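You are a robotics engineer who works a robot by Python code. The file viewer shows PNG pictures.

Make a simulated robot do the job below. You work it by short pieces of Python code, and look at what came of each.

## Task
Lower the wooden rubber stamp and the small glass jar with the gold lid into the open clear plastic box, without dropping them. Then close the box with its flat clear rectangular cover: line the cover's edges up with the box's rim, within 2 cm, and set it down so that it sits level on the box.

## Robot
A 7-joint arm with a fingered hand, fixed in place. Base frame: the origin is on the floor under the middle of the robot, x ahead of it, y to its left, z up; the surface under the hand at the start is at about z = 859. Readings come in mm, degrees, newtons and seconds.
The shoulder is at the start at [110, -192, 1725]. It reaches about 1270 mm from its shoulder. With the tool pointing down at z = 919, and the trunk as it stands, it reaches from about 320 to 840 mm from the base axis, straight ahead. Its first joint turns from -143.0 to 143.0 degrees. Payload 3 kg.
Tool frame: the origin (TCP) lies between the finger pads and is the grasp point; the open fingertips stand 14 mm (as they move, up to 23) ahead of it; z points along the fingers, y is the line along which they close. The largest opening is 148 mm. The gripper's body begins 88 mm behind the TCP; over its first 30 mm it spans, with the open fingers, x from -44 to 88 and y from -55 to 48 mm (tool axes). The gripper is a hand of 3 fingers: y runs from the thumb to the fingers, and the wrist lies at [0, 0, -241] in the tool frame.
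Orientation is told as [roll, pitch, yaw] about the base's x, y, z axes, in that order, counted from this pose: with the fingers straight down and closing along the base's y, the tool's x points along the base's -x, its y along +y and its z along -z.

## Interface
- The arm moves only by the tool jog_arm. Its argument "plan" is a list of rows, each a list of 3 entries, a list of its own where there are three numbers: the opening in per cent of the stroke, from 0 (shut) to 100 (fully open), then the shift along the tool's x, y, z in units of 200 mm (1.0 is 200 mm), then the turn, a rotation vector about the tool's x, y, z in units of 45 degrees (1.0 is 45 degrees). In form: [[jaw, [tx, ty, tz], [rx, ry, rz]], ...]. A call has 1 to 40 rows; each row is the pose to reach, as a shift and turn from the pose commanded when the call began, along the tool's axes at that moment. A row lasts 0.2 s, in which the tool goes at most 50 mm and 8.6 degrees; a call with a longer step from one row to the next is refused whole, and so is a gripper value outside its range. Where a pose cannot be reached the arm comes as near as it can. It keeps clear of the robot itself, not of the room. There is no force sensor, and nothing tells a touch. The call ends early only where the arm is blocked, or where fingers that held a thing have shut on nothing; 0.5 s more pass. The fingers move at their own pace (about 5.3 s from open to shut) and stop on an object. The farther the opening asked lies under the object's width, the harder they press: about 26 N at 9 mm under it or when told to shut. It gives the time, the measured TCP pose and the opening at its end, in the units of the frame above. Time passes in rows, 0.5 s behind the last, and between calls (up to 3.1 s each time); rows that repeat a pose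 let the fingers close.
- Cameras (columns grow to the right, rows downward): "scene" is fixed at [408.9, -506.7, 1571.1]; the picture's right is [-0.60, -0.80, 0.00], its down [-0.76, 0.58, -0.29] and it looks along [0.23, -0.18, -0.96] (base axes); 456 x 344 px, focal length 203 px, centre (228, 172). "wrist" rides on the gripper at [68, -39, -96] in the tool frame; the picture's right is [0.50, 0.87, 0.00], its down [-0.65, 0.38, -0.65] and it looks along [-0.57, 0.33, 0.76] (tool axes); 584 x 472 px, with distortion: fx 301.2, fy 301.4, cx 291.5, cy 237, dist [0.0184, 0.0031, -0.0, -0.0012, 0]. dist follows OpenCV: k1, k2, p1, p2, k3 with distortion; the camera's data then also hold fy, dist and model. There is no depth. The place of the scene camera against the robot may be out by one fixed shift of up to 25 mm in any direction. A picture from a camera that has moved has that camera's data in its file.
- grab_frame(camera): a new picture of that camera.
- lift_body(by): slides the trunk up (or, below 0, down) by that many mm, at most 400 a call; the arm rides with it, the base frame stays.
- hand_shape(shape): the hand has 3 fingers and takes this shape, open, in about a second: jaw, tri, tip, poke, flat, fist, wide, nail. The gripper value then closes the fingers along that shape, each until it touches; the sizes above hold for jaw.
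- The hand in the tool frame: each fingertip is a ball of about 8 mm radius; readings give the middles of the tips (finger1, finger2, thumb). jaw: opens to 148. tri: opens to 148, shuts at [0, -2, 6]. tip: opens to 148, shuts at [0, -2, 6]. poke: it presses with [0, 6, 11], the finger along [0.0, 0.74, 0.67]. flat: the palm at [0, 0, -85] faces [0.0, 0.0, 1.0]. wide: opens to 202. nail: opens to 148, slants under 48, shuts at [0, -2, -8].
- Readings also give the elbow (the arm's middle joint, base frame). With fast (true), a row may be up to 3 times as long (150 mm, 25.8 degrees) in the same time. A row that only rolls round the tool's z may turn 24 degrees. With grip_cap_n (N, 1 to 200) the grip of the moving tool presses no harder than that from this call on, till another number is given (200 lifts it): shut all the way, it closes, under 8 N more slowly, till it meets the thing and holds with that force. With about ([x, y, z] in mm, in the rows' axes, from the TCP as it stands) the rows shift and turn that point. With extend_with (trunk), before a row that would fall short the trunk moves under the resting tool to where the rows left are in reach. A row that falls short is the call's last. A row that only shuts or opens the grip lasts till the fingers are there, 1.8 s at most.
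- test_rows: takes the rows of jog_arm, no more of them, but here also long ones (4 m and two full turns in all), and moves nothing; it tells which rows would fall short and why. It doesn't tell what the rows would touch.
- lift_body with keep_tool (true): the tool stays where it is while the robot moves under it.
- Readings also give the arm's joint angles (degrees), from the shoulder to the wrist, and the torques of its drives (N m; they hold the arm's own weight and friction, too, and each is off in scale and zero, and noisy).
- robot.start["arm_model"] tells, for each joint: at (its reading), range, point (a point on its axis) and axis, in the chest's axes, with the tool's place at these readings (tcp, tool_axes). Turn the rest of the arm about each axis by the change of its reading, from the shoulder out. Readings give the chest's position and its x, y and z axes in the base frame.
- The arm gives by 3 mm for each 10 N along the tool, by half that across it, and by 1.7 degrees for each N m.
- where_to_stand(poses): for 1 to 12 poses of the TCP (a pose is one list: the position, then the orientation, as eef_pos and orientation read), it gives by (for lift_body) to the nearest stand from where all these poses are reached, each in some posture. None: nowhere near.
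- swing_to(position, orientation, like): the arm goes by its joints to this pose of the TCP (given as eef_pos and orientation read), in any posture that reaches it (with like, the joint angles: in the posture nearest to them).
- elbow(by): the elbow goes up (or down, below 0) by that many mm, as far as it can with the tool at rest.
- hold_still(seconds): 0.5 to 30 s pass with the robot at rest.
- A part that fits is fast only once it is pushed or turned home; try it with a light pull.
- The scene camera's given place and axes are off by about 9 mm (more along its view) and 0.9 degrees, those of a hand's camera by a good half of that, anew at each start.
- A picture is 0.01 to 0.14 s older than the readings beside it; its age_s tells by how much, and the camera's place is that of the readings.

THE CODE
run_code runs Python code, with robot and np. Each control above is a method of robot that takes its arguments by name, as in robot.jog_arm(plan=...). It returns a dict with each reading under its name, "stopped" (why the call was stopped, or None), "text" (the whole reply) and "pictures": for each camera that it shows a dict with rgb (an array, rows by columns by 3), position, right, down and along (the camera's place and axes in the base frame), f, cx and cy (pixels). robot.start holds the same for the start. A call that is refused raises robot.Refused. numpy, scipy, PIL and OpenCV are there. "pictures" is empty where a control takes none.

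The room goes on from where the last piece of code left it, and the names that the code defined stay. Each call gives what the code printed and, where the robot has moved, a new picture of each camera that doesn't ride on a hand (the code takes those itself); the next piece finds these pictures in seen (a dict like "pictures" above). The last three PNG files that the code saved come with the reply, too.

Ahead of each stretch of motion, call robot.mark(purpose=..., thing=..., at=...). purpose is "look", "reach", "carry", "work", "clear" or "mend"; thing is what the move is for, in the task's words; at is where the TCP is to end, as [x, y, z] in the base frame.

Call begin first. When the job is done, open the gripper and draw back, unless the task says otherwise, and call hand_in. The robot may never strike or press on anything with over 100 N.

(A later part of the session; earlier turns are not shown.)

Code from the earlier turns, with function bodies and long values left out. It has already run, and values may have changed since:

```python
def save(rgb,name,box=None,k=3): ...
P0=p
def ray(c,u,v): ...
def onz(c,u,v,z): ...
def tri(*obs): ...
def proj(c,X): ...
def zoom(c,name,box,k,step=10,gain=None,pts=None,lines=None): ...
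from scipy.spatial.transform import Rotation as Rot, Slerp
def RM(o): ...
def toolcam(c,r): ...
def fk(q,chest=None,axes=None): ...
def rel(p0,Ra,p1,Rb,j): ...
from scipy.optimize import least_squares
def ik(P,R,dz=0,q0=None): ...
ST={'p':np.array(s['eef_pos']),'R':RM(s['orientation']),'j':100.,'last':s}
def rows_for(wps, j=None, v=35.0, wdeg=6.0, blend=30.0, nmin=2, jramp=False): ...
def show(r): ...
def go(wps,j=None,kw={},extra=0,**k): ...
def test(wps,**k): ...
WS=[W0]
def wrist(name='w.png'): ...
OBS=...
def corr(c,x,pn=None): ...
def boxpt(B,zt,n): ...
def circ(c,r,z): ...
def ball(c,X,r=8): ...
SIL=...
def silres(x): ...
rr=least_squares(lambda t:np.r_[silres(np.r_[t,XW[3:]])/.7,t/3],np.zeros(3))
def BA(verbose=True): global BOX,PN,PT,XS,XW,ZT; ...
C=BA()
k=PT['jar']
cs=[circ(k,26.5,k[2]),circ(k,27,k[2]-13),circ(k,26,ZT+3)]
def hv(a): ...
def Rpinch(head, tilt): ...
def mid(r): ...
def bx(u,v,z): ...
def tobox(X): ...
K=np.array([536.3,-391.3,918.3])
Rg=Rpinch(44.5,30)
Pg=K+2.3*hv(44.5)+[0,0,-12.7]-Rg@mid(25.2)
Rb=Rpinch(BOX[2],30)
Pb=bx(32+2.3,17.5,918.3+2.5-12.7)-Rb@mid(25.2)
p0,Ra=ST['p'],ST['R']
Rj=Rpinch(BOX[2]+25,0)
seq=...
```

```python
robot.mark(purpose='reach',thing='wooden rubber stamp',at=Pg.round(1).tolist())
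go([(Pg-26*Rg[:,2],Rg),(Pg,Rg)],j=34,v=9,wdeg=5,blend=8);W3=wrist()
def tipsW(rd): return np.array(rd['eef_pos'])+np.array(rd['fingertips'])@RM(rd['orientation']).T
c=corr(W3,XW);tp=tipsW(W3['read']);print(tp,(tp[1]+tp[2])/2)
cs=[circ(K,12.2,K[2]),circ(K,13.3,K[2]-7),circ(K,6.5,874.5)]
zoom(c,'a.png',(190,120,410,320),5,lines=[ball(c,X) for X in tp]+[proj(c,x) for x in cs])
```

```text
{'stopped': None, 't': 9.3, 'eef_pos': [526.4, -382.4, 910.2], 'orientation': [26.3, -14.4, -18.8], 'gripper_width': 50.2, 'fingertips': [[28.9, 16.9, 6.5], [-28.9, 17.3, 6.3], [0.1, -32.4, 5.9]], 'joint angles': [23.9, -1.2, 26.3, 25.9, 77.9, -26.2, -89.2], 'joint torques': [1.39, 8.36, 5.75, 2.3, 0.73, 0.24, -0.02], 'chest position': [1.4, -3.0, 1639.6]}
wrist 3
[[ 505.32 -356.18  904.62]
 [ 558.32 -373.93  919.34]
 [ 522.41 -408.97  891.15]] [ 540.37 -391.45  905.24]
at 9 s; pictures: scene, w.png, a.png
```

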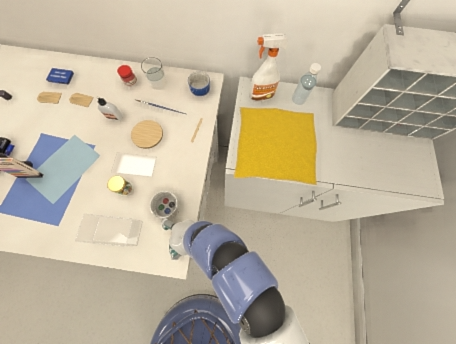

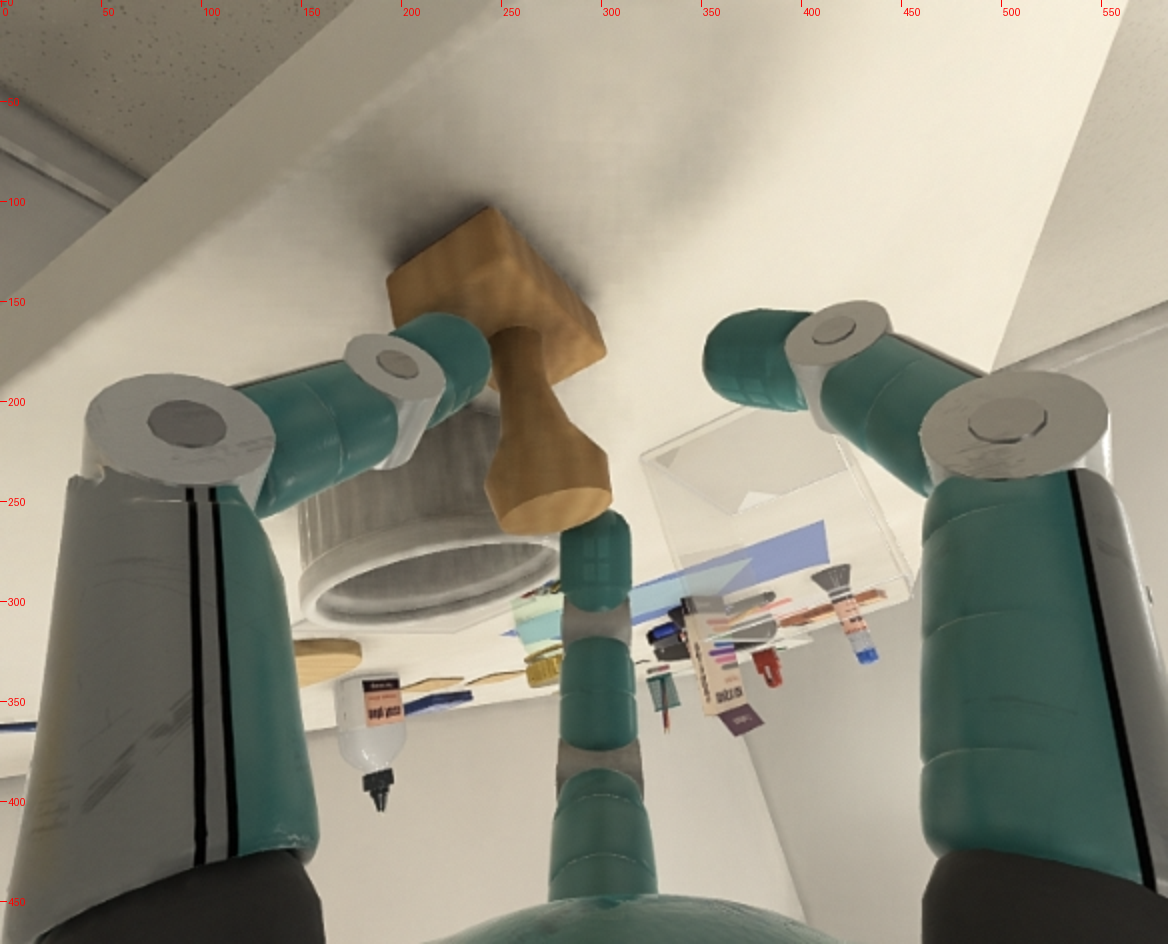

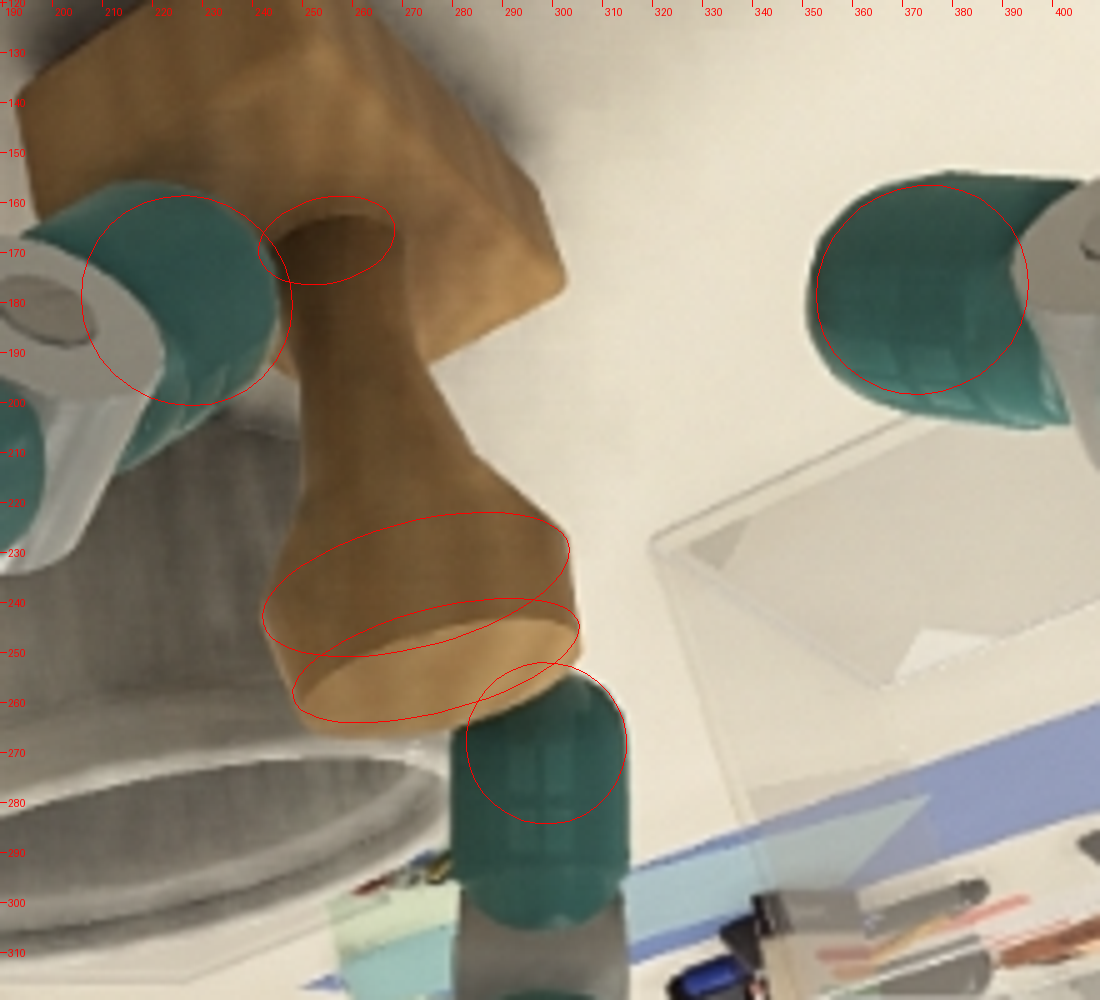

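```python
def grip(j,n=1,**kw):
    r=robot.jog_arm(plan=[[j,[0,0,0],[0,0,0]]]*n,**kw);ST.update(j=j,last=r);show(r);return r
r=grip(17.5,n=2,grip_cap_n=10);print(r['text'])
W4=wrist()
c=corr(W4,XW);tp=tipsW(W4['read']);print(tp,(tp[1]+tp[2])/2,np.linalg.norm(tp[1]-tp[2]))
K[2]=919.6
cs=[circ(K,12.2,K[2]),circ(K,13.3,K[2]-7),circ(K,6.5,875.8)]
zoom(c,'a.png',(180,95,400,320),5,lines=[ball(c,X) for X in tp]+[proj(c,x) for x in cs])
```

```text
{'stopped': None, 't': 10.9, 'eef_pos': [526.5, -382.2, 910.2], 'orientation': [26.3, -14.4, -18.7], 'gripper_width': 23.4, 'fingertips': [[12.4, 7.0, 3.0], [-12.5, 8.4, 3.2], [-0.2, -17.8, 5.7]], 'joint angles': [23.8, -1.2, 26.3, 25.9, 77.9, -26.2, -89.1], 'joint torques': [1.66, 8.62, 5.74, 2.79, 0.85, 0.34, -0.1], 'chest position': [1.4, -3.1, 1639.6]}
t: 10.9
eef_pos: [526.5, -382.2, 910.2]
orientation: [26.3, -14.4, -18.7]
gripper_width: 23.4
shape: jaw
fingertips: [[12.4, 7.0, 3.0], [-12.5, 8.4, 3.2], [-0.2, -17.8, 5.7]]
joint angles: [23.8, -1.2, 26.3, 25.9, 77.9, -26.2, -89.1]
joint torques: [1.66, 8.62, 5.74, 2.79, 0.85, 0.34, -0.1]
elbow: [167.0, -445.0, 1187.8]
joints allow a turn about the tool's z of: [290.0, -80.0]
trunk travel left (down, up): [-843.0, 47.0]
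chest position: [1.4, -3.1, 1639.6]
chest axes: [[1.0, 0.0, -0.0005], [0.0, 1.0, 0.0021], [0.0005, -0.0021, 1.0]]
wrist 4
[[ 517.46 -371.11  907.52]
 [ 540.64 -377.54  914.13]
 [ 525.44 -396.02  897.66]] [ 533.04 -386.78  905.9 ] 29.051333876433297
at 11 s; pictures: scene, w.png, a.png
```

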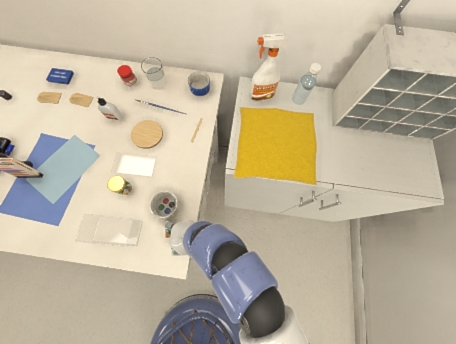

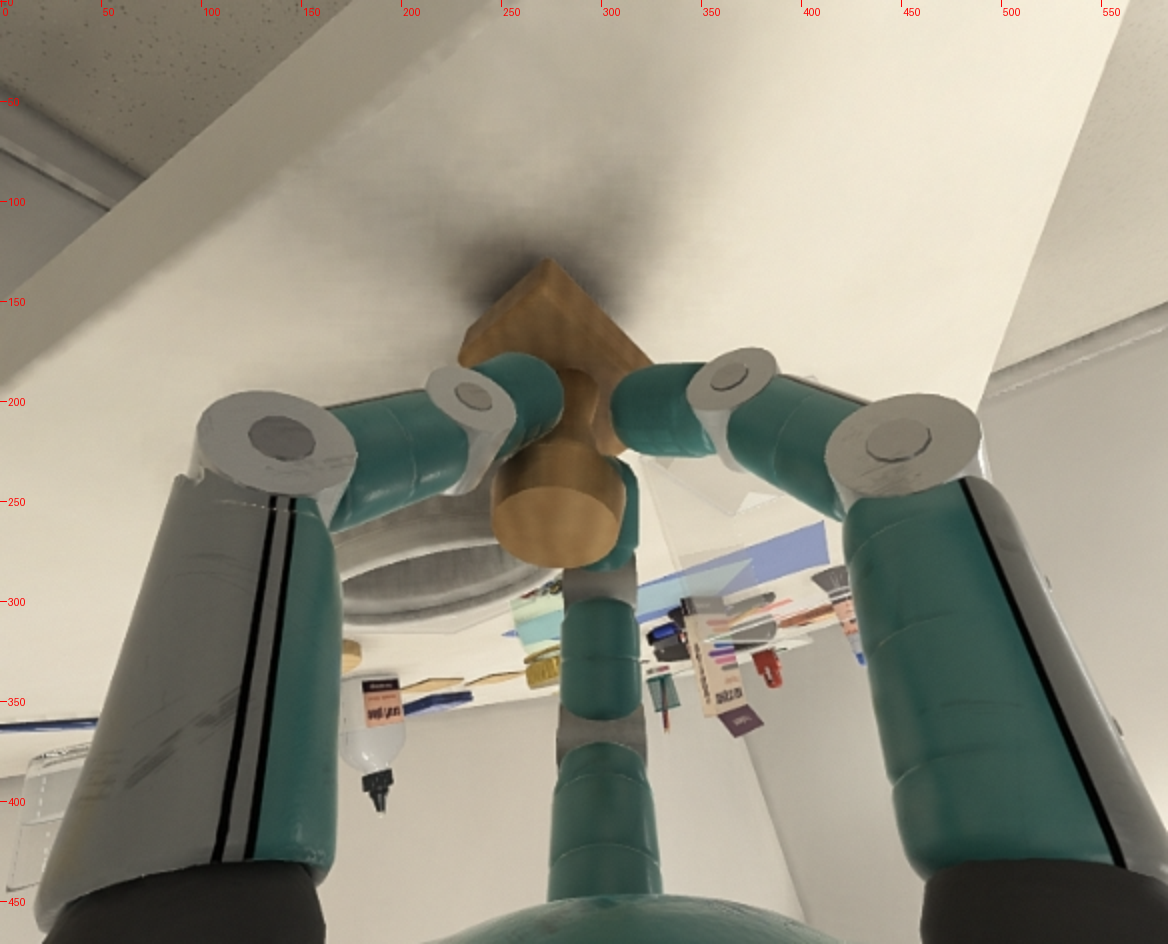

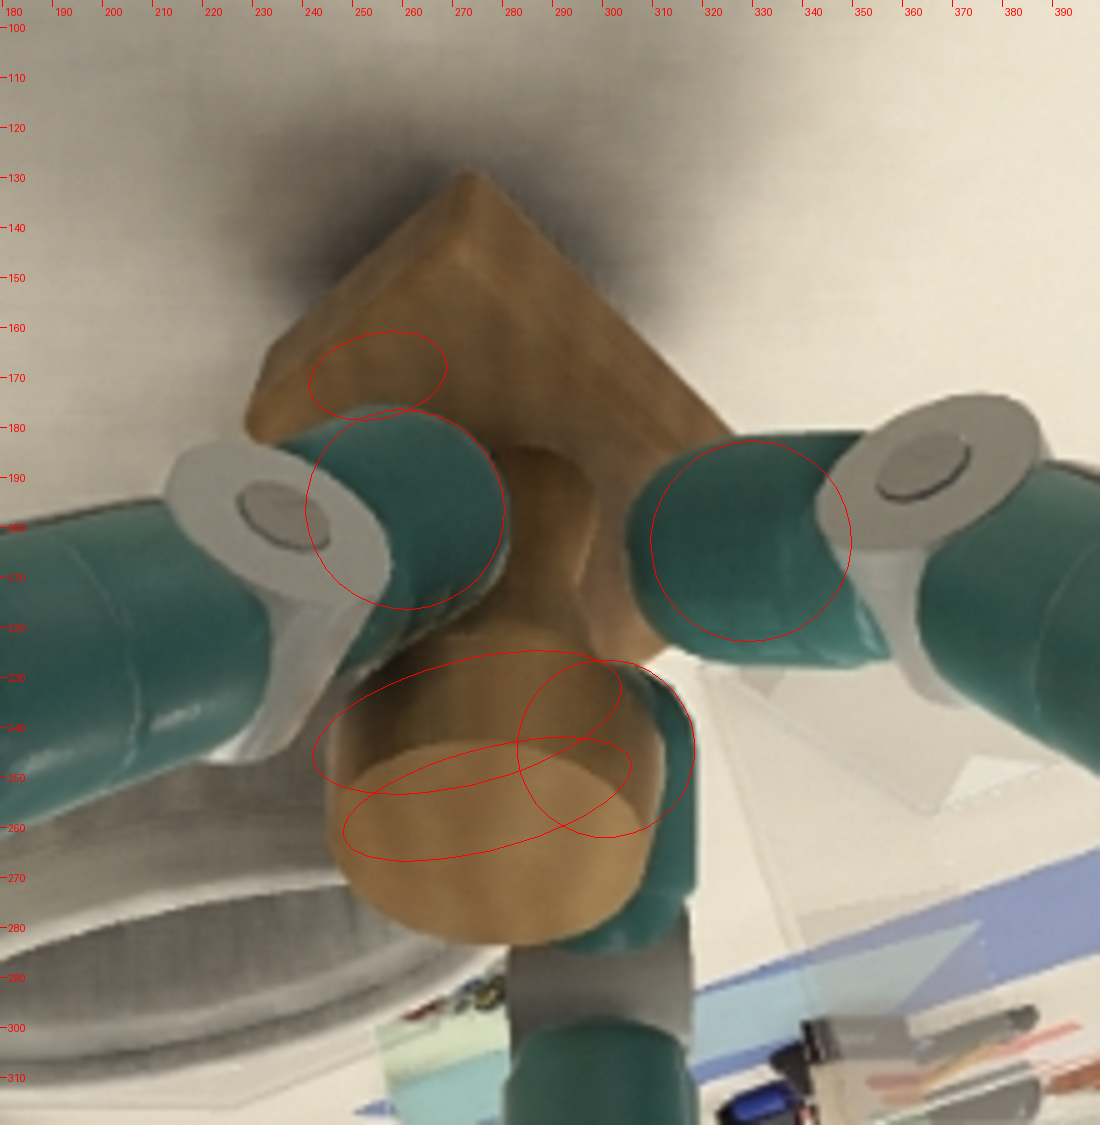

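```python
def TCc(c): return toolcam(corr(c,XW),c['read'])
T=dict(TCc(W4));T['position']=np.mean([TCc(c)['position'] for c in WS],0);print(T['position'])
def joint(f,u,v,hw=8.5):
    n,e={'t':(np.array([1.,0,0]),np.array([0,-1.,0])),'f':(np.array([.5,-.866,0]),np.array([.866,.5,0]))}[f]
    o,d=ray(T,u/2-.25,v/2-.25);X=o+d*(hw-o@n)/(d@n);return np.array([X@e,X[2]])
J={0:((131,251),(94,419),(1065,245),(1130,410)),1:((260,309),(52,419),(980,277),(1143,410)),2:((413,369),(206,425),(814,337),(986,423)),3:((397,364),(188,423),(833,330),(1007,420)),4:((474,396),(282,438),(729,376),(898,440))}
for hw in (8,9.5):
  for k_,(a,b,c_,d_) in J.items():
    t3,t2,f3,f2=joint('t',*a,hw),joint('t',*b,hw+.7),joint('f',*c_,hw),joint('f',*d_,hw+.7)
    ft=np.array(WS[k_]['read']['fingertips']);tt=np.array([-ft[2,1],ft[2,2]]);f1=np.array([np.hypot(*ft[0,:2]),ft[0,2]])
    print(hw,k_,'thumb',tt,t3,t2,round(np.linalg.norm(tt-t3),1),round(np.linalg.norm(t3-t2),1),'| f',f1,f3,f2,round(np.linalg.norm(f1-f3),1),round(np.linalg.norm(f3-f2),1))
# stamp pose
c=corr(W4,XW)
Mst=np.array([[0,0,58.5],[-23.5,15.3,14.5],[-23.5,-15.3,14.5],[-23.5,15.3,3],[-23.5,-15.3,3],[0,0,14.5]])
uv=np.array([[277.5,263],[272,144],[227.5,179],[273,127.5],[233,164],[284,196]])
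def stp(x,M): return Rot.from_rotvec(x[3:],degrees=True).apply(Rot.from_euler('z',44.5,degrees=True).apply(M))+x[:3]
rs=least_squares(lambda x:(proj(c,stp(x,Mst))-uv).ravel(),np.r_[540,-385,870,15,-15,0]);print(rs.x,rs.fun)
xs=rs.x
print('axis',stp(xs,[0,0,1])-xs[:3],'corners',stp(xs,np.array([[a,b,0] for a in(-23,23) for b in(-15,15)])),'neck',stp(xs,[0,0,31]))
print(np.linalg.norm(stp(xs,[0,0,31])-tp,axis=1))
zoom(c,'a.png',(180,95,400,320),5,lines=[proj(c,stp(xs,circ([0,0],r_,z_))) for r_,z_ in((12.2,58.5),(13.3,51.5),(8,41.5),(5.7,30),(6.5,14.5))],pts=proj(c,stp(xs,Mst)))
```

```text
[ 63.37 -40.56 -97.76]
8 0 thumb [81.7  6.4] [ 76.96 -16.59] [ 64.94 -47.38] 23.5 33.1 | f [81.48  6.3 ] [ 76.47 -15.31] [ 65.06 -47.02] 22.2 33.7
8 1 thumb [58.7  6. ] [ 60.89 -16.67] [ 67.45 -49.16] 22.8 33.1 | f [59.71  6.3 ] [ 66.7  -13.81] [ 65.81 -47.58] 21.3 33.8
8 2 thumb [29.4  6.3] [ 38.92 -14.56] [ 56.76 -42.74] 22.9 33.4 | f [29.74  6.4 ] [44.11 -9.71] [ 54.41 -41.64] 21.6 33.6
8 3 thumb [32.4  5.9] [ 41.36 -15.12] [ 58.26 -43.41] 22.9 32.9 | f [33.48  6.5 ] [ 47.  -10.2] [ 56.22 -42.35] 21.5 33.5
8 4 thumb [17.8  5.7] [ 28.63 -14.42] [ 49.57 -40.38] 22.8 33.4 | f [14.24  3.  ] [29.67 -9.52] [ 45.81 -39.05] 19.9 33.7
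9.5 0 thumb [81.7  6.4] [ 75.98 -18.78] [ 64.27 -48.77] 25.8 32.2 | f [81.48  6.3 ] [ 75.4  -17.41] [ 64.28 -48.33] 24.5 32.9
9.5 1 thumb [58.7  6. ] [ 60.34 -18.86] [ 66.71 -50.49] 24.9 32.3 | f [59.71  6.3 ] [ 65.88 -15.95] [ 65.01 -48.88] 23.1 32.9
9.5 2 thumb [29.4  6.3] [ 38.96 -16.81] [ 56.31 -44.25] 25.0 32.5 | f [29.74  6.4 ] [ 43.86 -11.96] [ 53.9  -43.09] 23.2 32.7
9.5 3 thumb [32.4  5.9] [ 41.34 -17.36] [ 57.78 -44.9 ] 24.9 32.1 | f [33.48  6.5 ] [ 46.68 -12.43] [ 55.66 -43.78] 23.1 32.6
9.5 4 thumb [17.8  5.7] [ 28.95 -16.67] [ 49.32 -41.96] 25.0 32.5 | f [14.24  3.  ] [ 29.79 -11.77] [ 45.52 -40.57] 21.5 32.8
[ 547.54 -371.13  870.48   20.25  -14.71   13.67] [-0.6   0.69  0.22 -1.14  0.21  0.58  1.43  1.59 -1.12  1.48 -0.21 -3.33]
axis [-0.2  -0.37  0.91] corners [[ 549.33 -396.65  860.5 ]
 [ 523.72 -381.03  861.07]
 [ 571.35 -361.23  879.9 ]
 [ 545.74 -345.61  880.47]] neck [ 541.18 -382.57  898.59]
[27.81 16.35 20.73]
at 11 s; pictures: a.png
```

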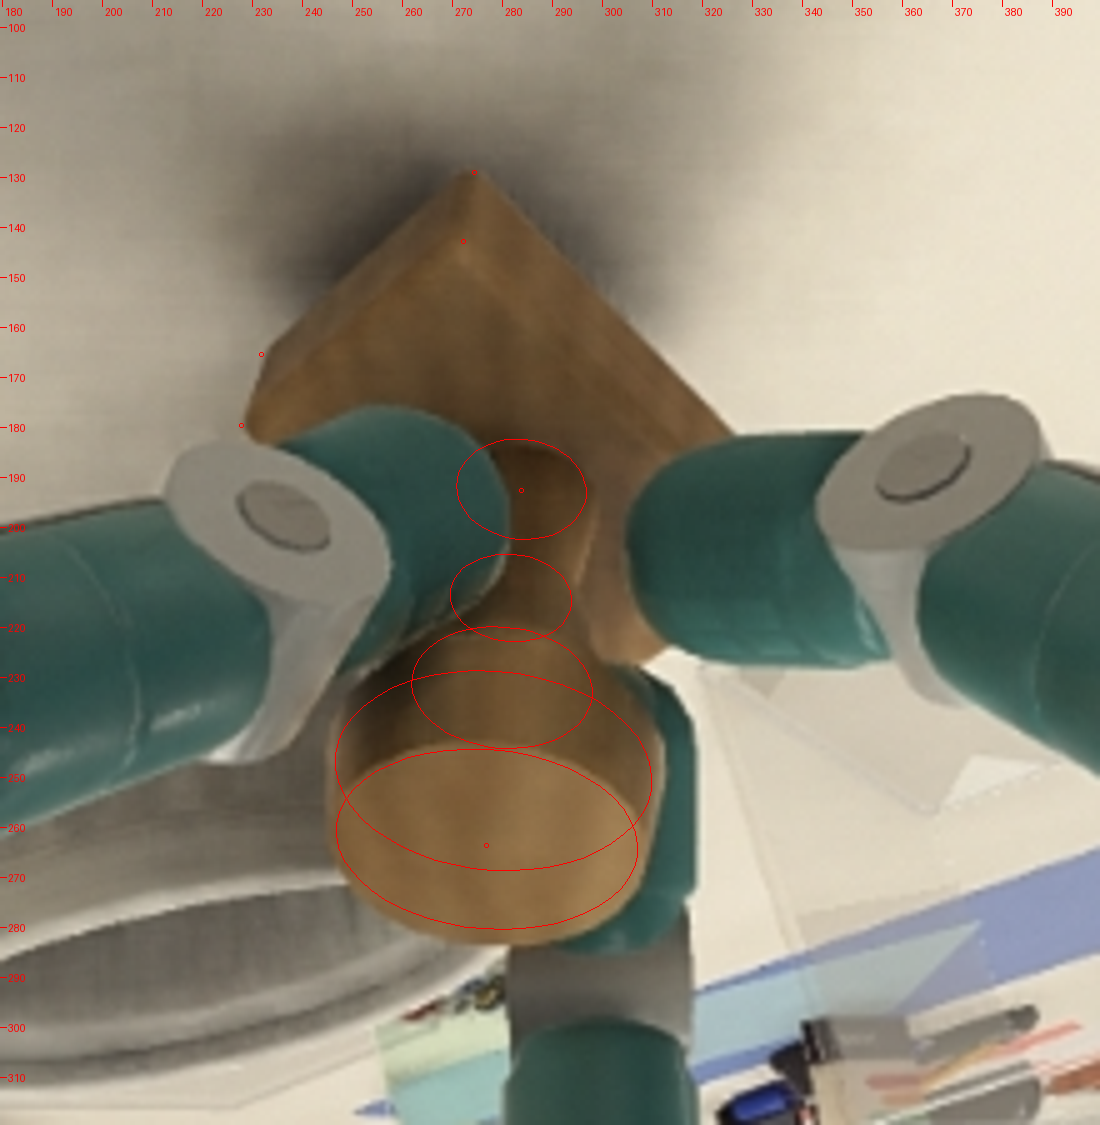

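```python
TH=np.array([[17.8,28.6,-14.4,49.6,-40.4],[29.7,39,-14.6,56.7,-42.7],[33,41.5,-15.1,58.3,-43.4],[59.5,60.9,-16.7,67.4,-49.1],[82,77,-16.6,65,-47.4]])
FI=np.array([[15,30.5,-8.8,45,-39],[29.7,44.1,-9.7,54.4,-41.6],[33.3,47,-10.2,56.2,-42.3],[59.7,66.7,-13.8,65.8,-47.6],[82,76.5,-15.3,65,-47]])
def fingers(P,R,r):
    out=[];r=np.broadcast_to(r,3)
    for i,(tab,e) in enumerate(((FI,[.866,.5,0]),(FI,[-.866,.5,0]),(TH,[0,-1,0]))):
        a=[np.interp(r[i],tab[:,0],tab[:,k]) for k in range(1,5)]
        ch=np.array([[r[i],6],a[:2],a[2:],[32,-100]])
        pts=np.vstack([np.linspace(ch[k],ch[k+1],12) for k in range(3)])
        out.append(np.array(P)+(np.outer(pts[:,0],e)+np.outer(pts[:,1],[0,0,1]))@R.T)
    return out
def cylclear(F,c,rad,top):
    return [round(float((np.hypot(np.maximum(np.hypot(f[:,0]-c[0],f[:,1]-c[1])-rad,0),np.maximum(f[:,2]-top,0))-8.5).min()),1) for f in F]
ax=stp(xs,[0,0,1])-xs[:3]
rv=np.cross(ax,[0,0,1.]);rv=rv/np.linalg.norm(rv)*np.arccos(ax[2])
piv=np.array([533,-390,862.])
wps=[]
for f_ in (.33,.66,1):
    Q=Rot.from_rotvec(rv*f_).as_matrix();wps.append((piv+Q@(ST['p']-piv)+f_*np.array([-4,-4,-1.5]),Q@ST['R']))
print(wps[-1],cylclear(fingers(*wps[-1],28),PT['ram'],44,903))
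robot.mark(purpose='mend',thing='wooden rubber stamp',at=wps[-1][0].round(1).tolist())
go(wps,v=6,wdeg=5,blend=2)
W5=wrist();c=corr(W5,XW);zoom(c,'a.png',(180,95,400,320),5)
```

```text
(array([ 532.82, -369.07,  903.32]), array([[-0.96,  0.23,  0.16],
       [ 0.24,  0.97, -0.01],
       [-0.15,  0.03, -0.99]])) [73.7, 24.1, 48.9]
{'stopped': None, 't': 12.8, 'eef_pos': [532.9, -368.2, 903.8], 'orientation': [1.6, -8.9, -13.6], 'gripper_width': 27.0, 'fingertips': [[18.4, 10.5, 6.1], [-18.4, 11.4, 5.4], [-0.1, -20.6, 6.6]], 'joint angles': [8.5, -1.8, 29.3, 28.8, 56.4, -29.7, -63.6], 'joint torques': [1.46, 7.43, 5.77, 1.47, -0.2, 0.37, -0.09], 'chest position': [1.7, -2.8, 1639.6]}
wrist 5
at 13 s; pictures: scene, w.png, a.png
```

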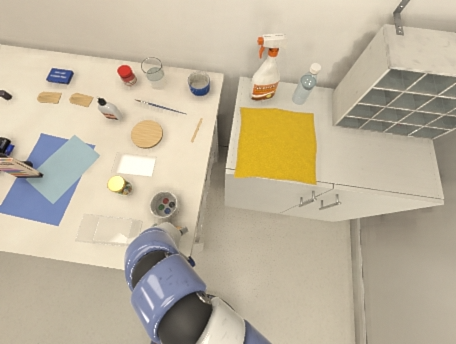

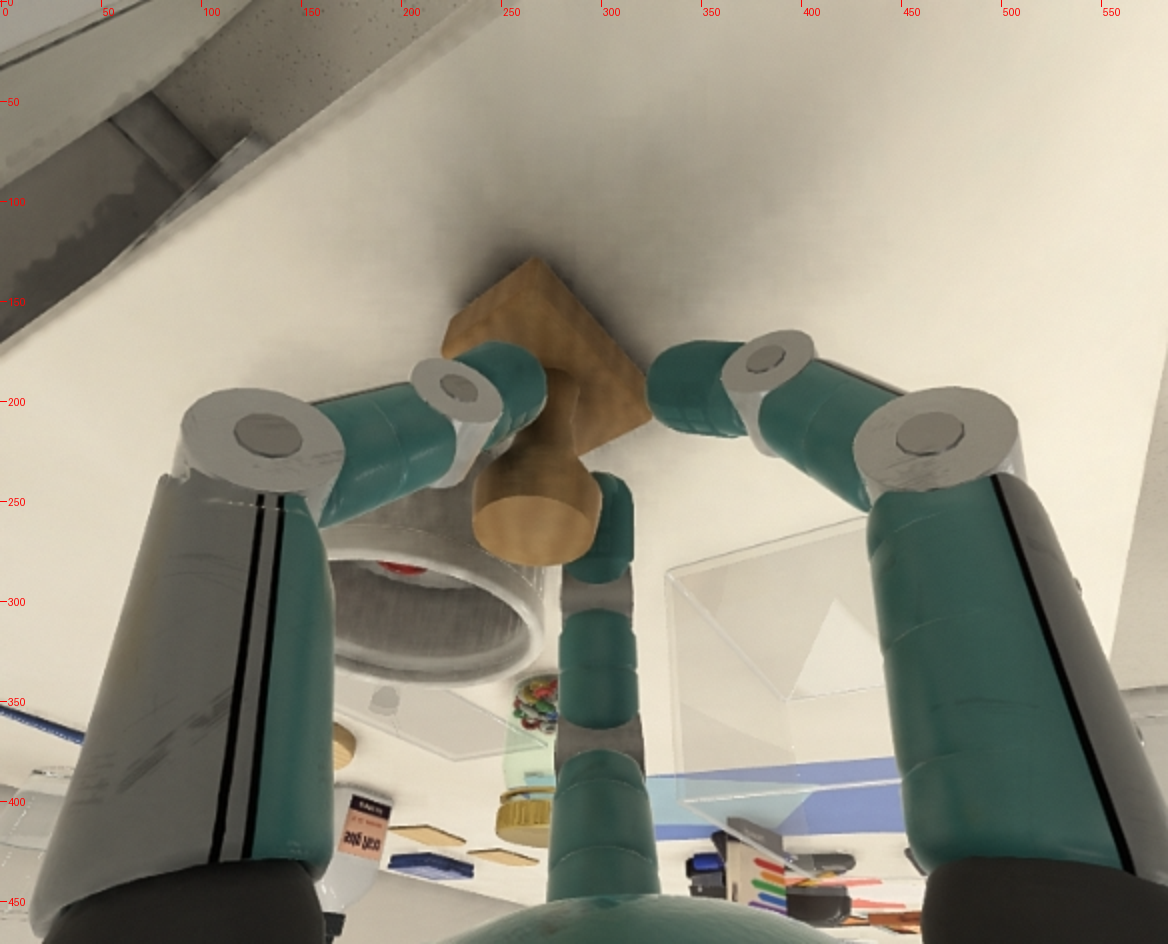

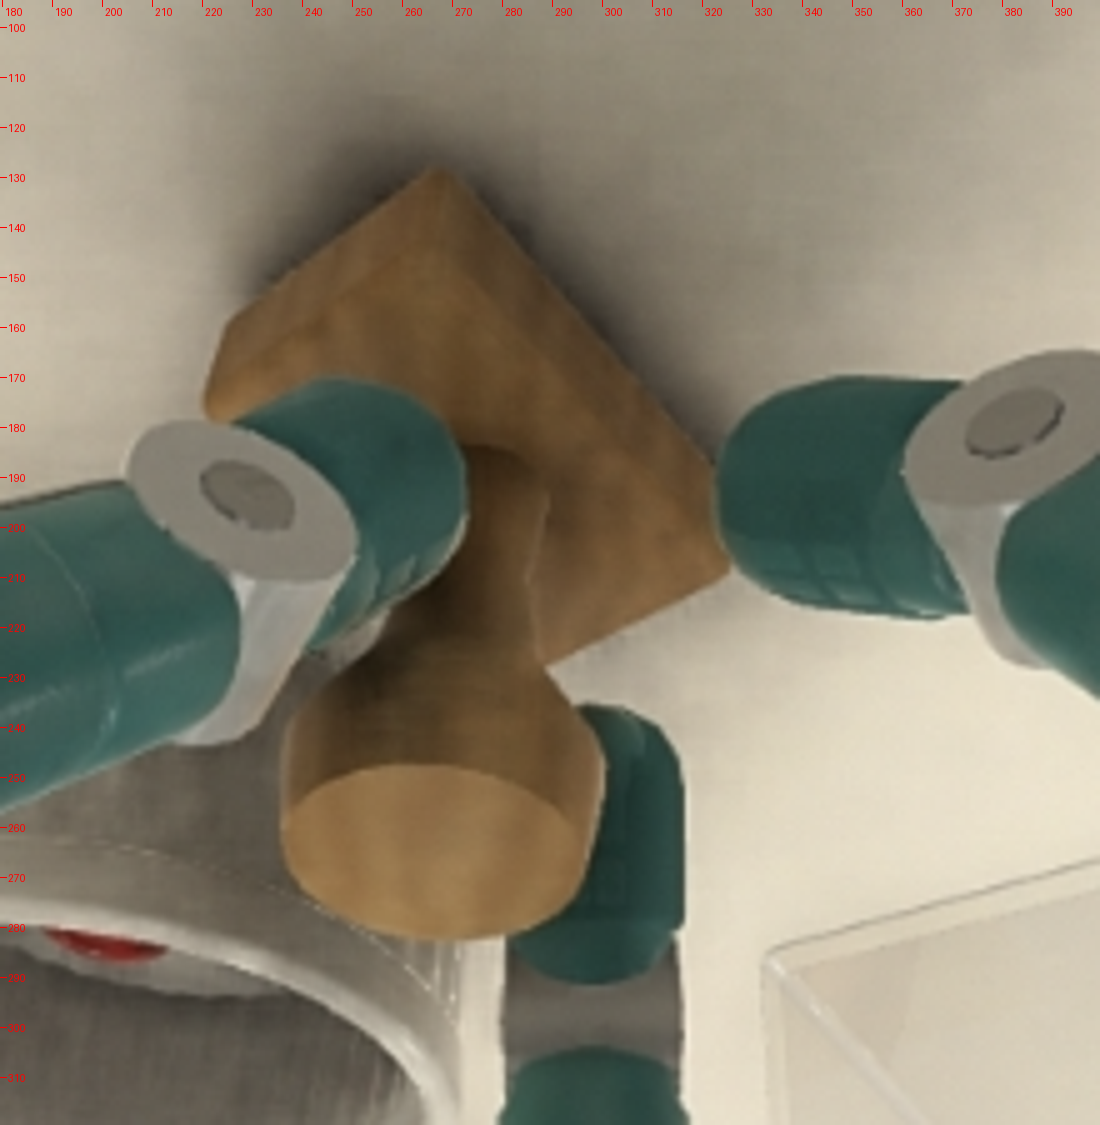

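```python
c=corr(W5,XW)
Mst=np.array([[0,0,58.5],[-23.5,15.3,14.5],[-23.5,-15.3,14.5],[-23.5,15.3,3],[-23.5,-15.3,3],[23.5,15.3,14.5]])
uv=np.array([[266.7,265],[265,143],[219.5,175],[267.5,126.5],[224.3,159],[326.5,208.5]])
rs=least_squares(lambda x:(proj(c,stp(x,Mst))-uv).ravel(),np.r_[540,-385,861,0,0,0]);print(rs.x,rs.fun)
rs=least_squares(lambda x:(proj(c,stp(np.r_[x[:3],0,0,x[3]],Mst))-uv).ravel(),np.r_[540,-385,861,0]);print(rs.x,rs.fun)
print(onz(c,266.7,265,919.6))
for z in (917,919,921): print(z,onz(c,266.7,265,z),np.linalg.norm(onz(c,236,263,z)-onz(c,297.3,266,z)))
c3=corr(W3,XW)
for z in (917,919,921): print(z,onz(c3,277.3,254.7,z),np.linalg.norm(onz(c3,249,261,z)-onz(c3,305.7,249,z)))
print(tri((c3,277.3,254.7),(C[2],282.3,189.7),(C[1],344,179)))
print(tipsW(W5['read']))
print(onz(c,326.5,208.5,875.3),onz(c,219.5,175,875.3),onz(c,265,143,875.3))
```

```text
[ 546.11 -379.28  859.25    0.1     2.42    9.64] [-1.26  0.21  1.24 -0.63 -0.75  0.27  1.43  0.94 -0.87  1.34  0.17 -2.27]
[ 546.36 -379.36  860.27    9.34] [-0.8  -0.79  1.55 -1.62 -1.25  0.57  1.54  0.93 -1.38  2.32  0.18 -1.1 ]
[ 545.62 -379.11  919.6 ]
917 [ 549.24 -378.57  917.  ] 25.201780999126736
919 [ 546.46 -378.99  919.  ] 24.50576412959621
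921 [ 543.68 -379.4   921.  ] 23.80974726006569
917 [ 542.29 -389.21  917.  ] 25.58499231287368
919 [ 537.12 -391.15  919.  ] 24.44656811701422
921 [ 531.95 -393.1   921.  ] 23.308143921154844
(array([ 535.7, -391.6,  919.6]), [0.1, 0.2, 0.2])
[[ 518.61 -353.77  895.22]
 [ 554.05 -361.44  901.63]
 [ 529.28 -388.32  896.73]]
[ 548.16 -351.36  875.3 ] [ 543.87 -406.76  875.3 ] [ 520.76 -389.79  875.3 ]
at 13 s; pictures: none, as the robot has not moved
```

```python
K=np.array([545.6,-379.1,919.6])
ST['p']=ST['p']+[-.3,.6,0]
robot.mark(purpose='mend',thing='wooden rubber stamp',at=[545.6,-379.1,923])
go([([543,-378,908],[.6,-3.5,-24]),([545.6,-379.1,923],[0,0,-36])],j=28,v=7,wdeg=5,blend=4)
W6=wrist();c=corr(W6,XW);tp=tipsW(W6['read']);print(tp,tp.mean(0))
cs=[circ(K,12.2,K[2]),circ(K,13.3,K[2]-7),circ(K,6.5,875.8)]
zoom(c,'a.png',(190,95,410,320),5,lines=[ball(c,X) for X in tp]+[proj(c,x) for x in cs])
```

```text
{'stopped': None, 't': 14.7, 'eef_pos': [545.7, -379.3, 923.9], 'orientation': [-0.2, -0.1, -36.1], 'gripper_width': 42.5, 'fingertips': [[25.2, 13.8, 6.6], [-24.4, 14.6, 5.4], [-0.5, -29.4, 6.0]], 'joint angles': [5.9, 1.1, 27.8, 27.1, 57.7, -34.5, -44.4], 'joint torques': [1.57, 9.61, 6.39, 1.81, -0.09, 0.15, -0.04], 'chest position': [2.0, -2.9, 1640.4]}
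wrist 6
[[ 533.47 -353.33  917.21]
 [ 574.01 -381.9   918.49]
 [ 528.78 -403.37  918.  ]] [ 545.42 -379.53  917.9 ]
at 15 s; pictures: scene, w.png, a.png
```

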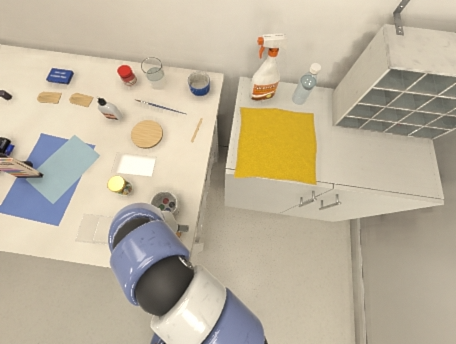

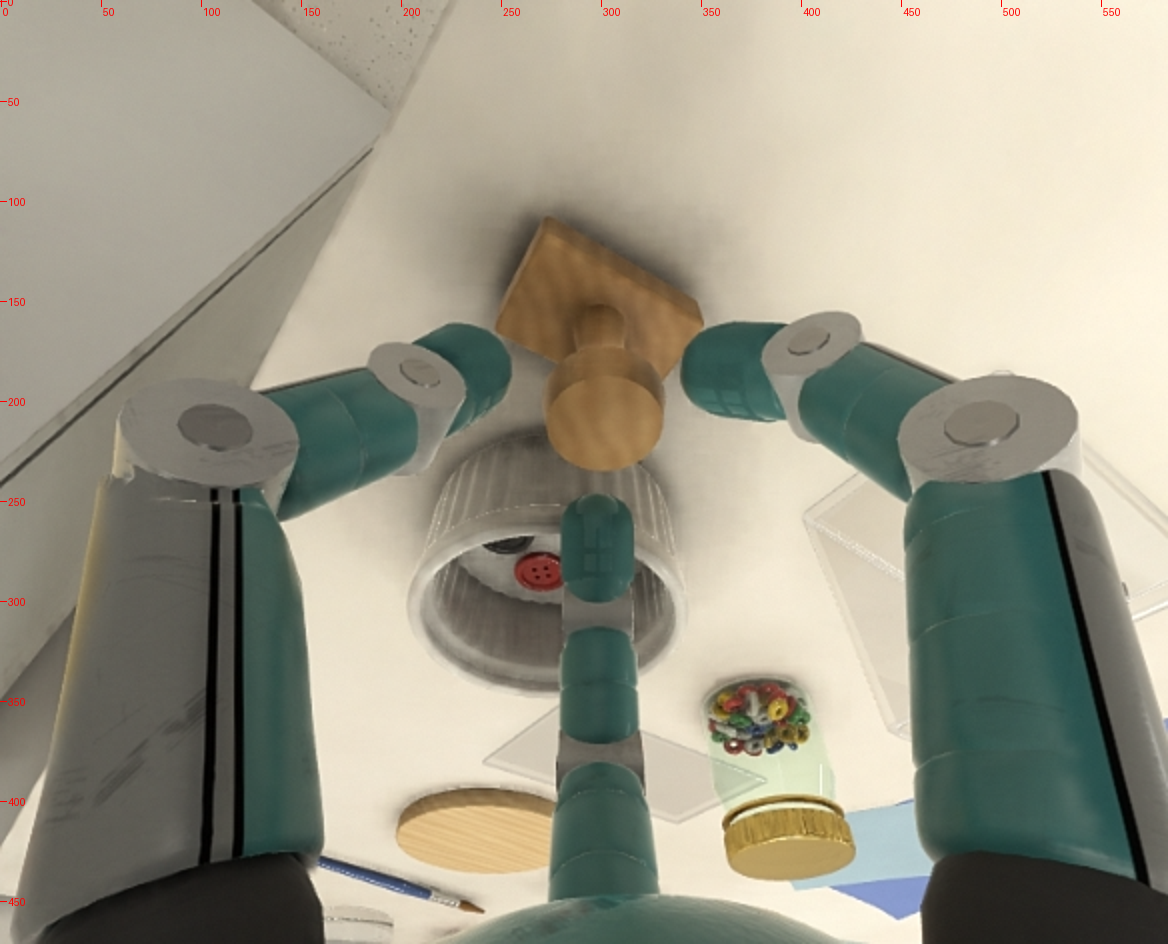

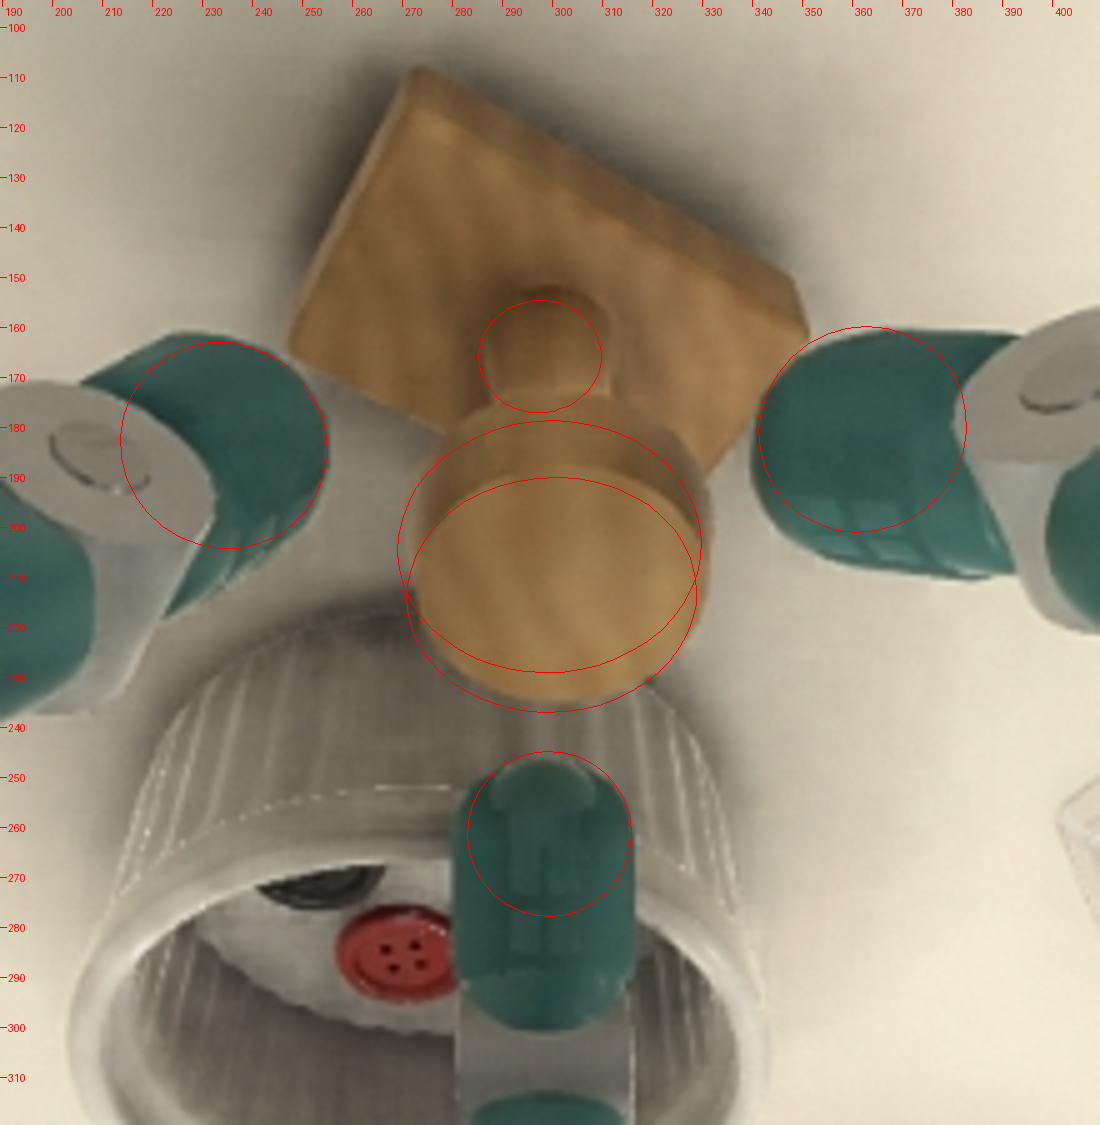

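```python
robot.mark(purpose='reach',thing='wooden rubber stamp',at=[545.5,-378.5,922])
go([([545.5,-378.4,921.8],None)],j=13,kw=dict(grip_cap_n=7),extra=4)
W7=wrist();c=corr(W7,XW);tp=tipsW(W7['read']);print(tp,tp.mean(0))
zoom(c,'a.png',(190,95,410,320),5,lines=[ball(c,X) for X in tp]+[proj(c,x) for x in cs])
zoom(W6,'b.png',(235,325,440,445),6,gain=(100,255))
```

```text
{'stopped': None, 't': 17.0, 'eef_pos': [545.7, -378.9, 922.9], 'orientation': [0.0, -0.1, -35.8], 'gripper_width': 24.8, 'fingertips': [[16.6, 10.2, 5.3], [-14.4, 8.2, 5.2], [0.6, -18.1, 4.4]], 'joint angles': [5.8, 1.1, 27.8, 27.1, 57.6, -34.5, -44.4], 'joint torques': [1.41, 8.42, 5.54, 1.05, 0.05, 0.47, -0.03], 'chest position': [1.7, -2.8, 1640.5]}
wrist 7
[[ 538.21 -360.92  917.57]
 [ 562.18 -380.68  917.73]
 [ 534.63 -393.23  918.5 ]] [ 545.01 -378.28  917.93]
at 17 s; pictures: scene, w.png, a.png, b.png
```

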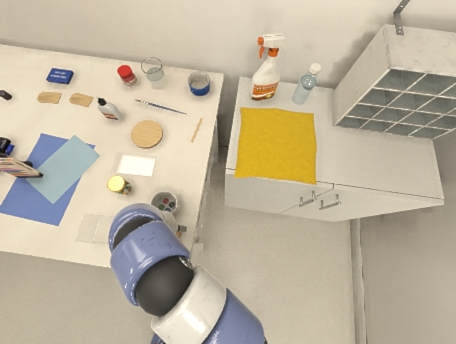

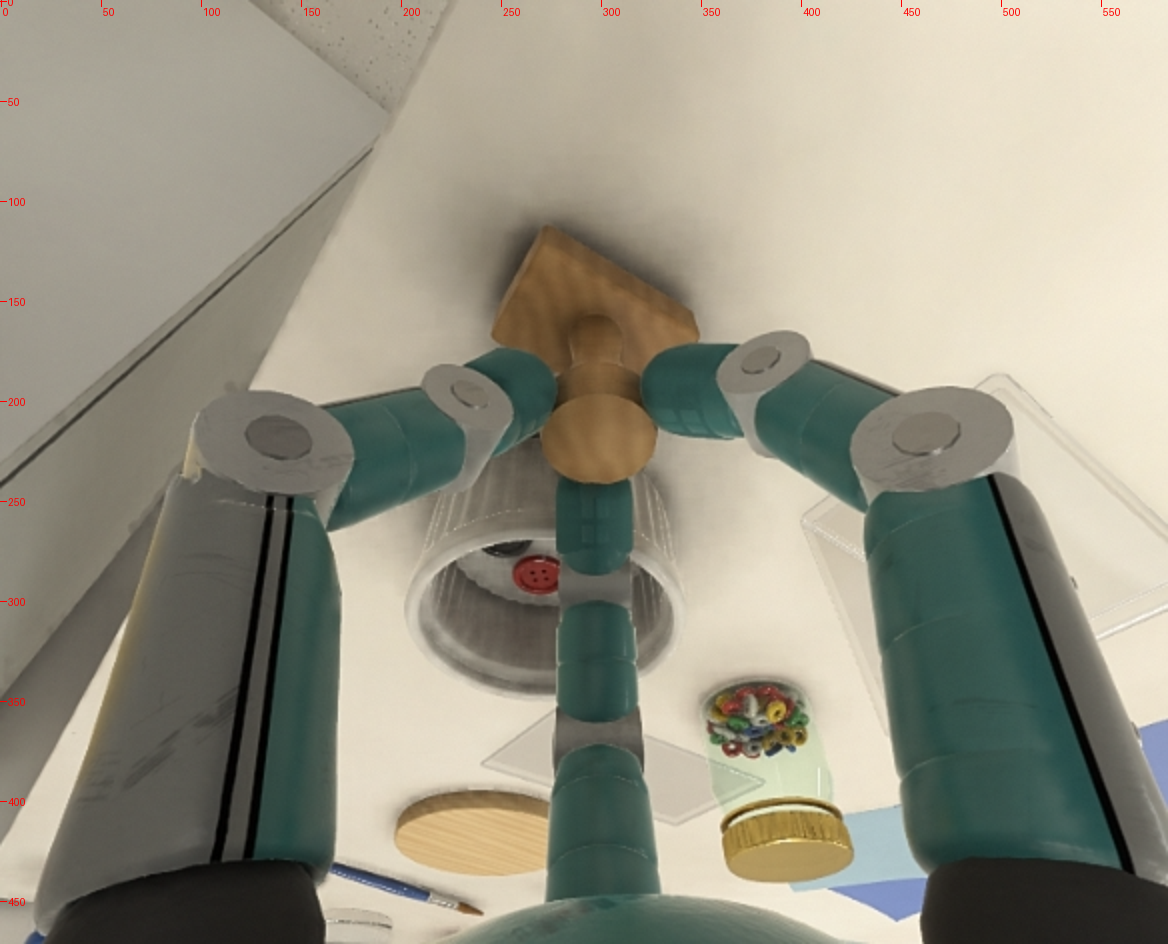

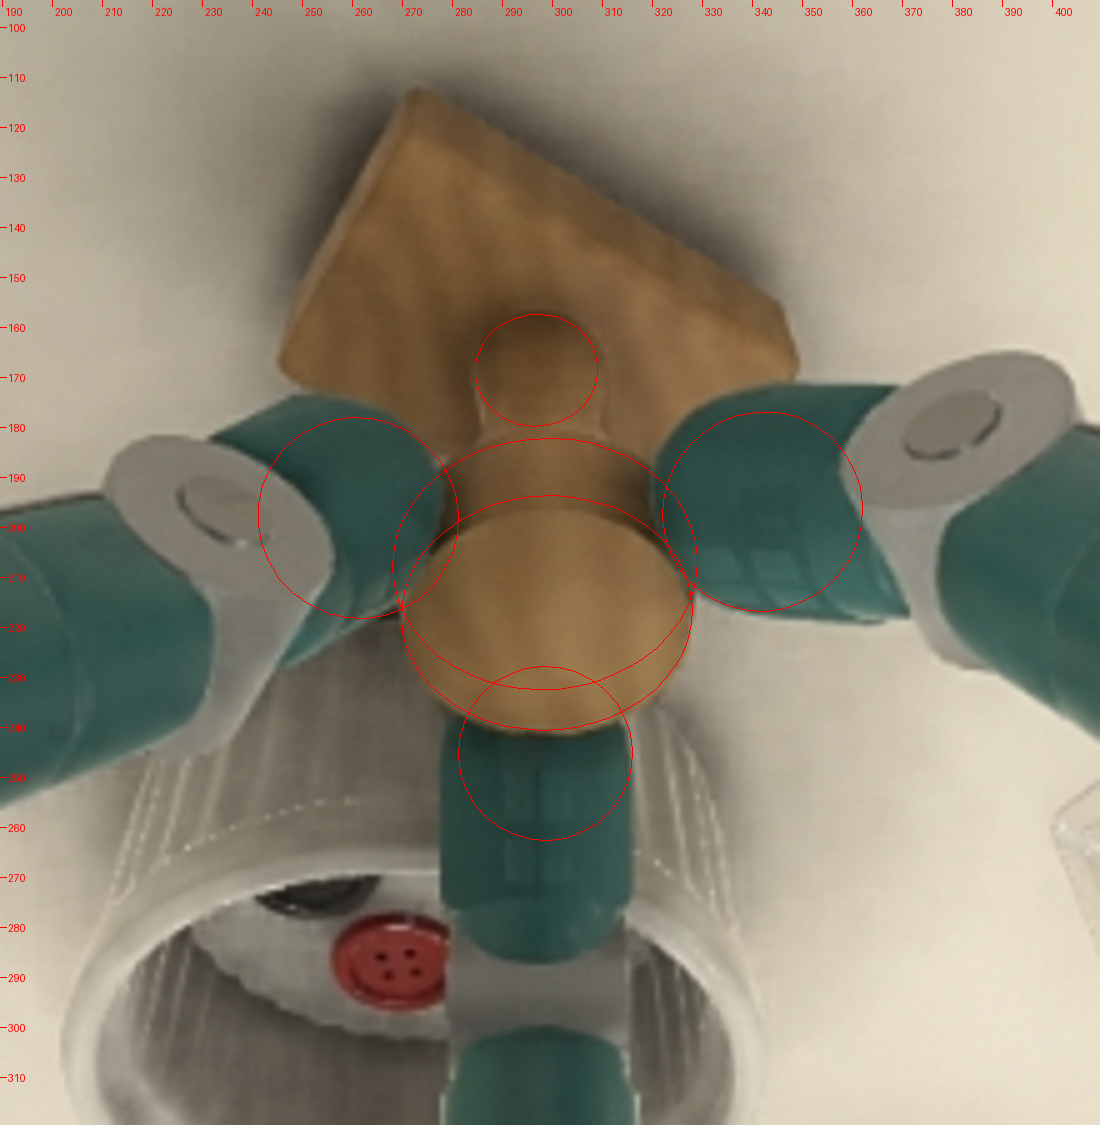

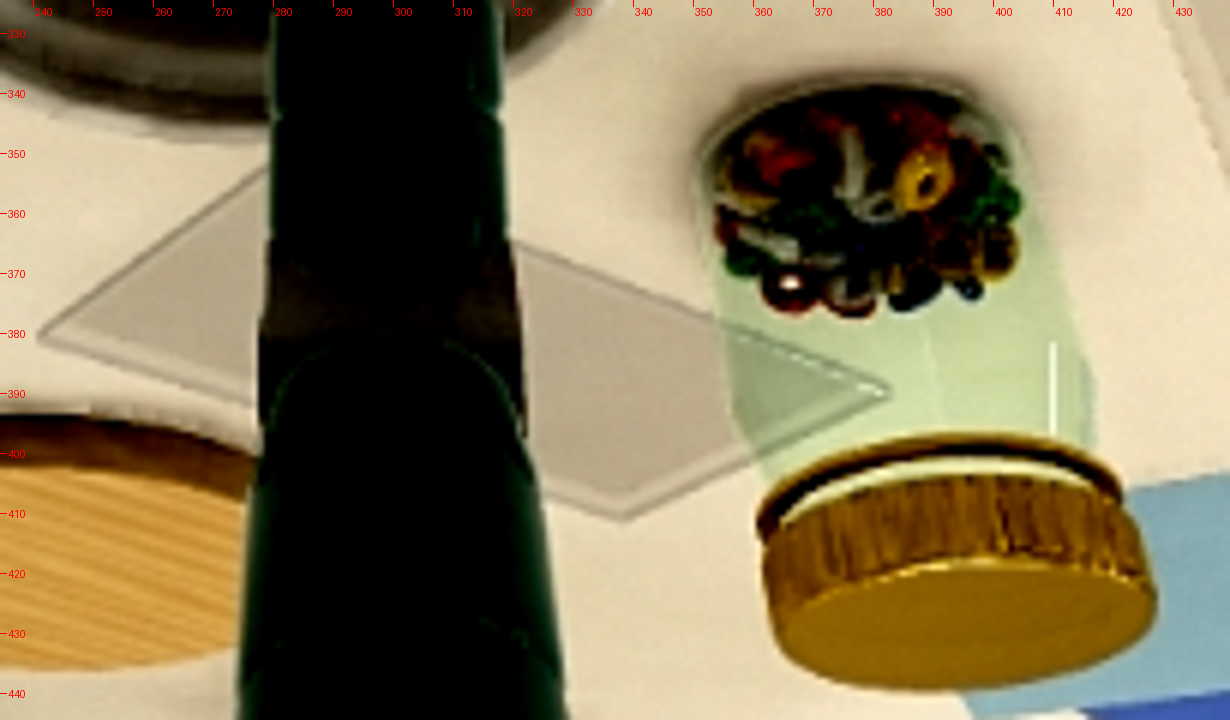

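```python
ST['p']=ST['p']+[0,-.2,.7]
robot.mark(purpose='carry',thing='wooden rubber stamp',at=bx(24,7.5,926).round(1).tolist())
go([([545.5,-378.4,965],[0,0,-30])],v=14)
W8=wrist()
```

```text
{'stopped': None, 't': 18.6, 'eef_pos': [546.6, -377.7, 964.3], 'orientation': [0.0, 0.3, -30.0], 'gripper_width': 23.2, 'fingertips': [[16.6, 10.2, 5.3], [-15.3, 9.2, 5.1], [0.2, -19.5, 6.1]], 'joint angles': [10.5, 2.0, 28.3, 28.9, 61.6, -36.5, -48.1], 'joint torques': [1.11, 11.56, 5.65, 1.79, 0.01, 0.18, -0.09], 'chest position': [2.0, -2.9, 1640.5]}
wrist 8
at 19 s; pictures: scene, w.png
```

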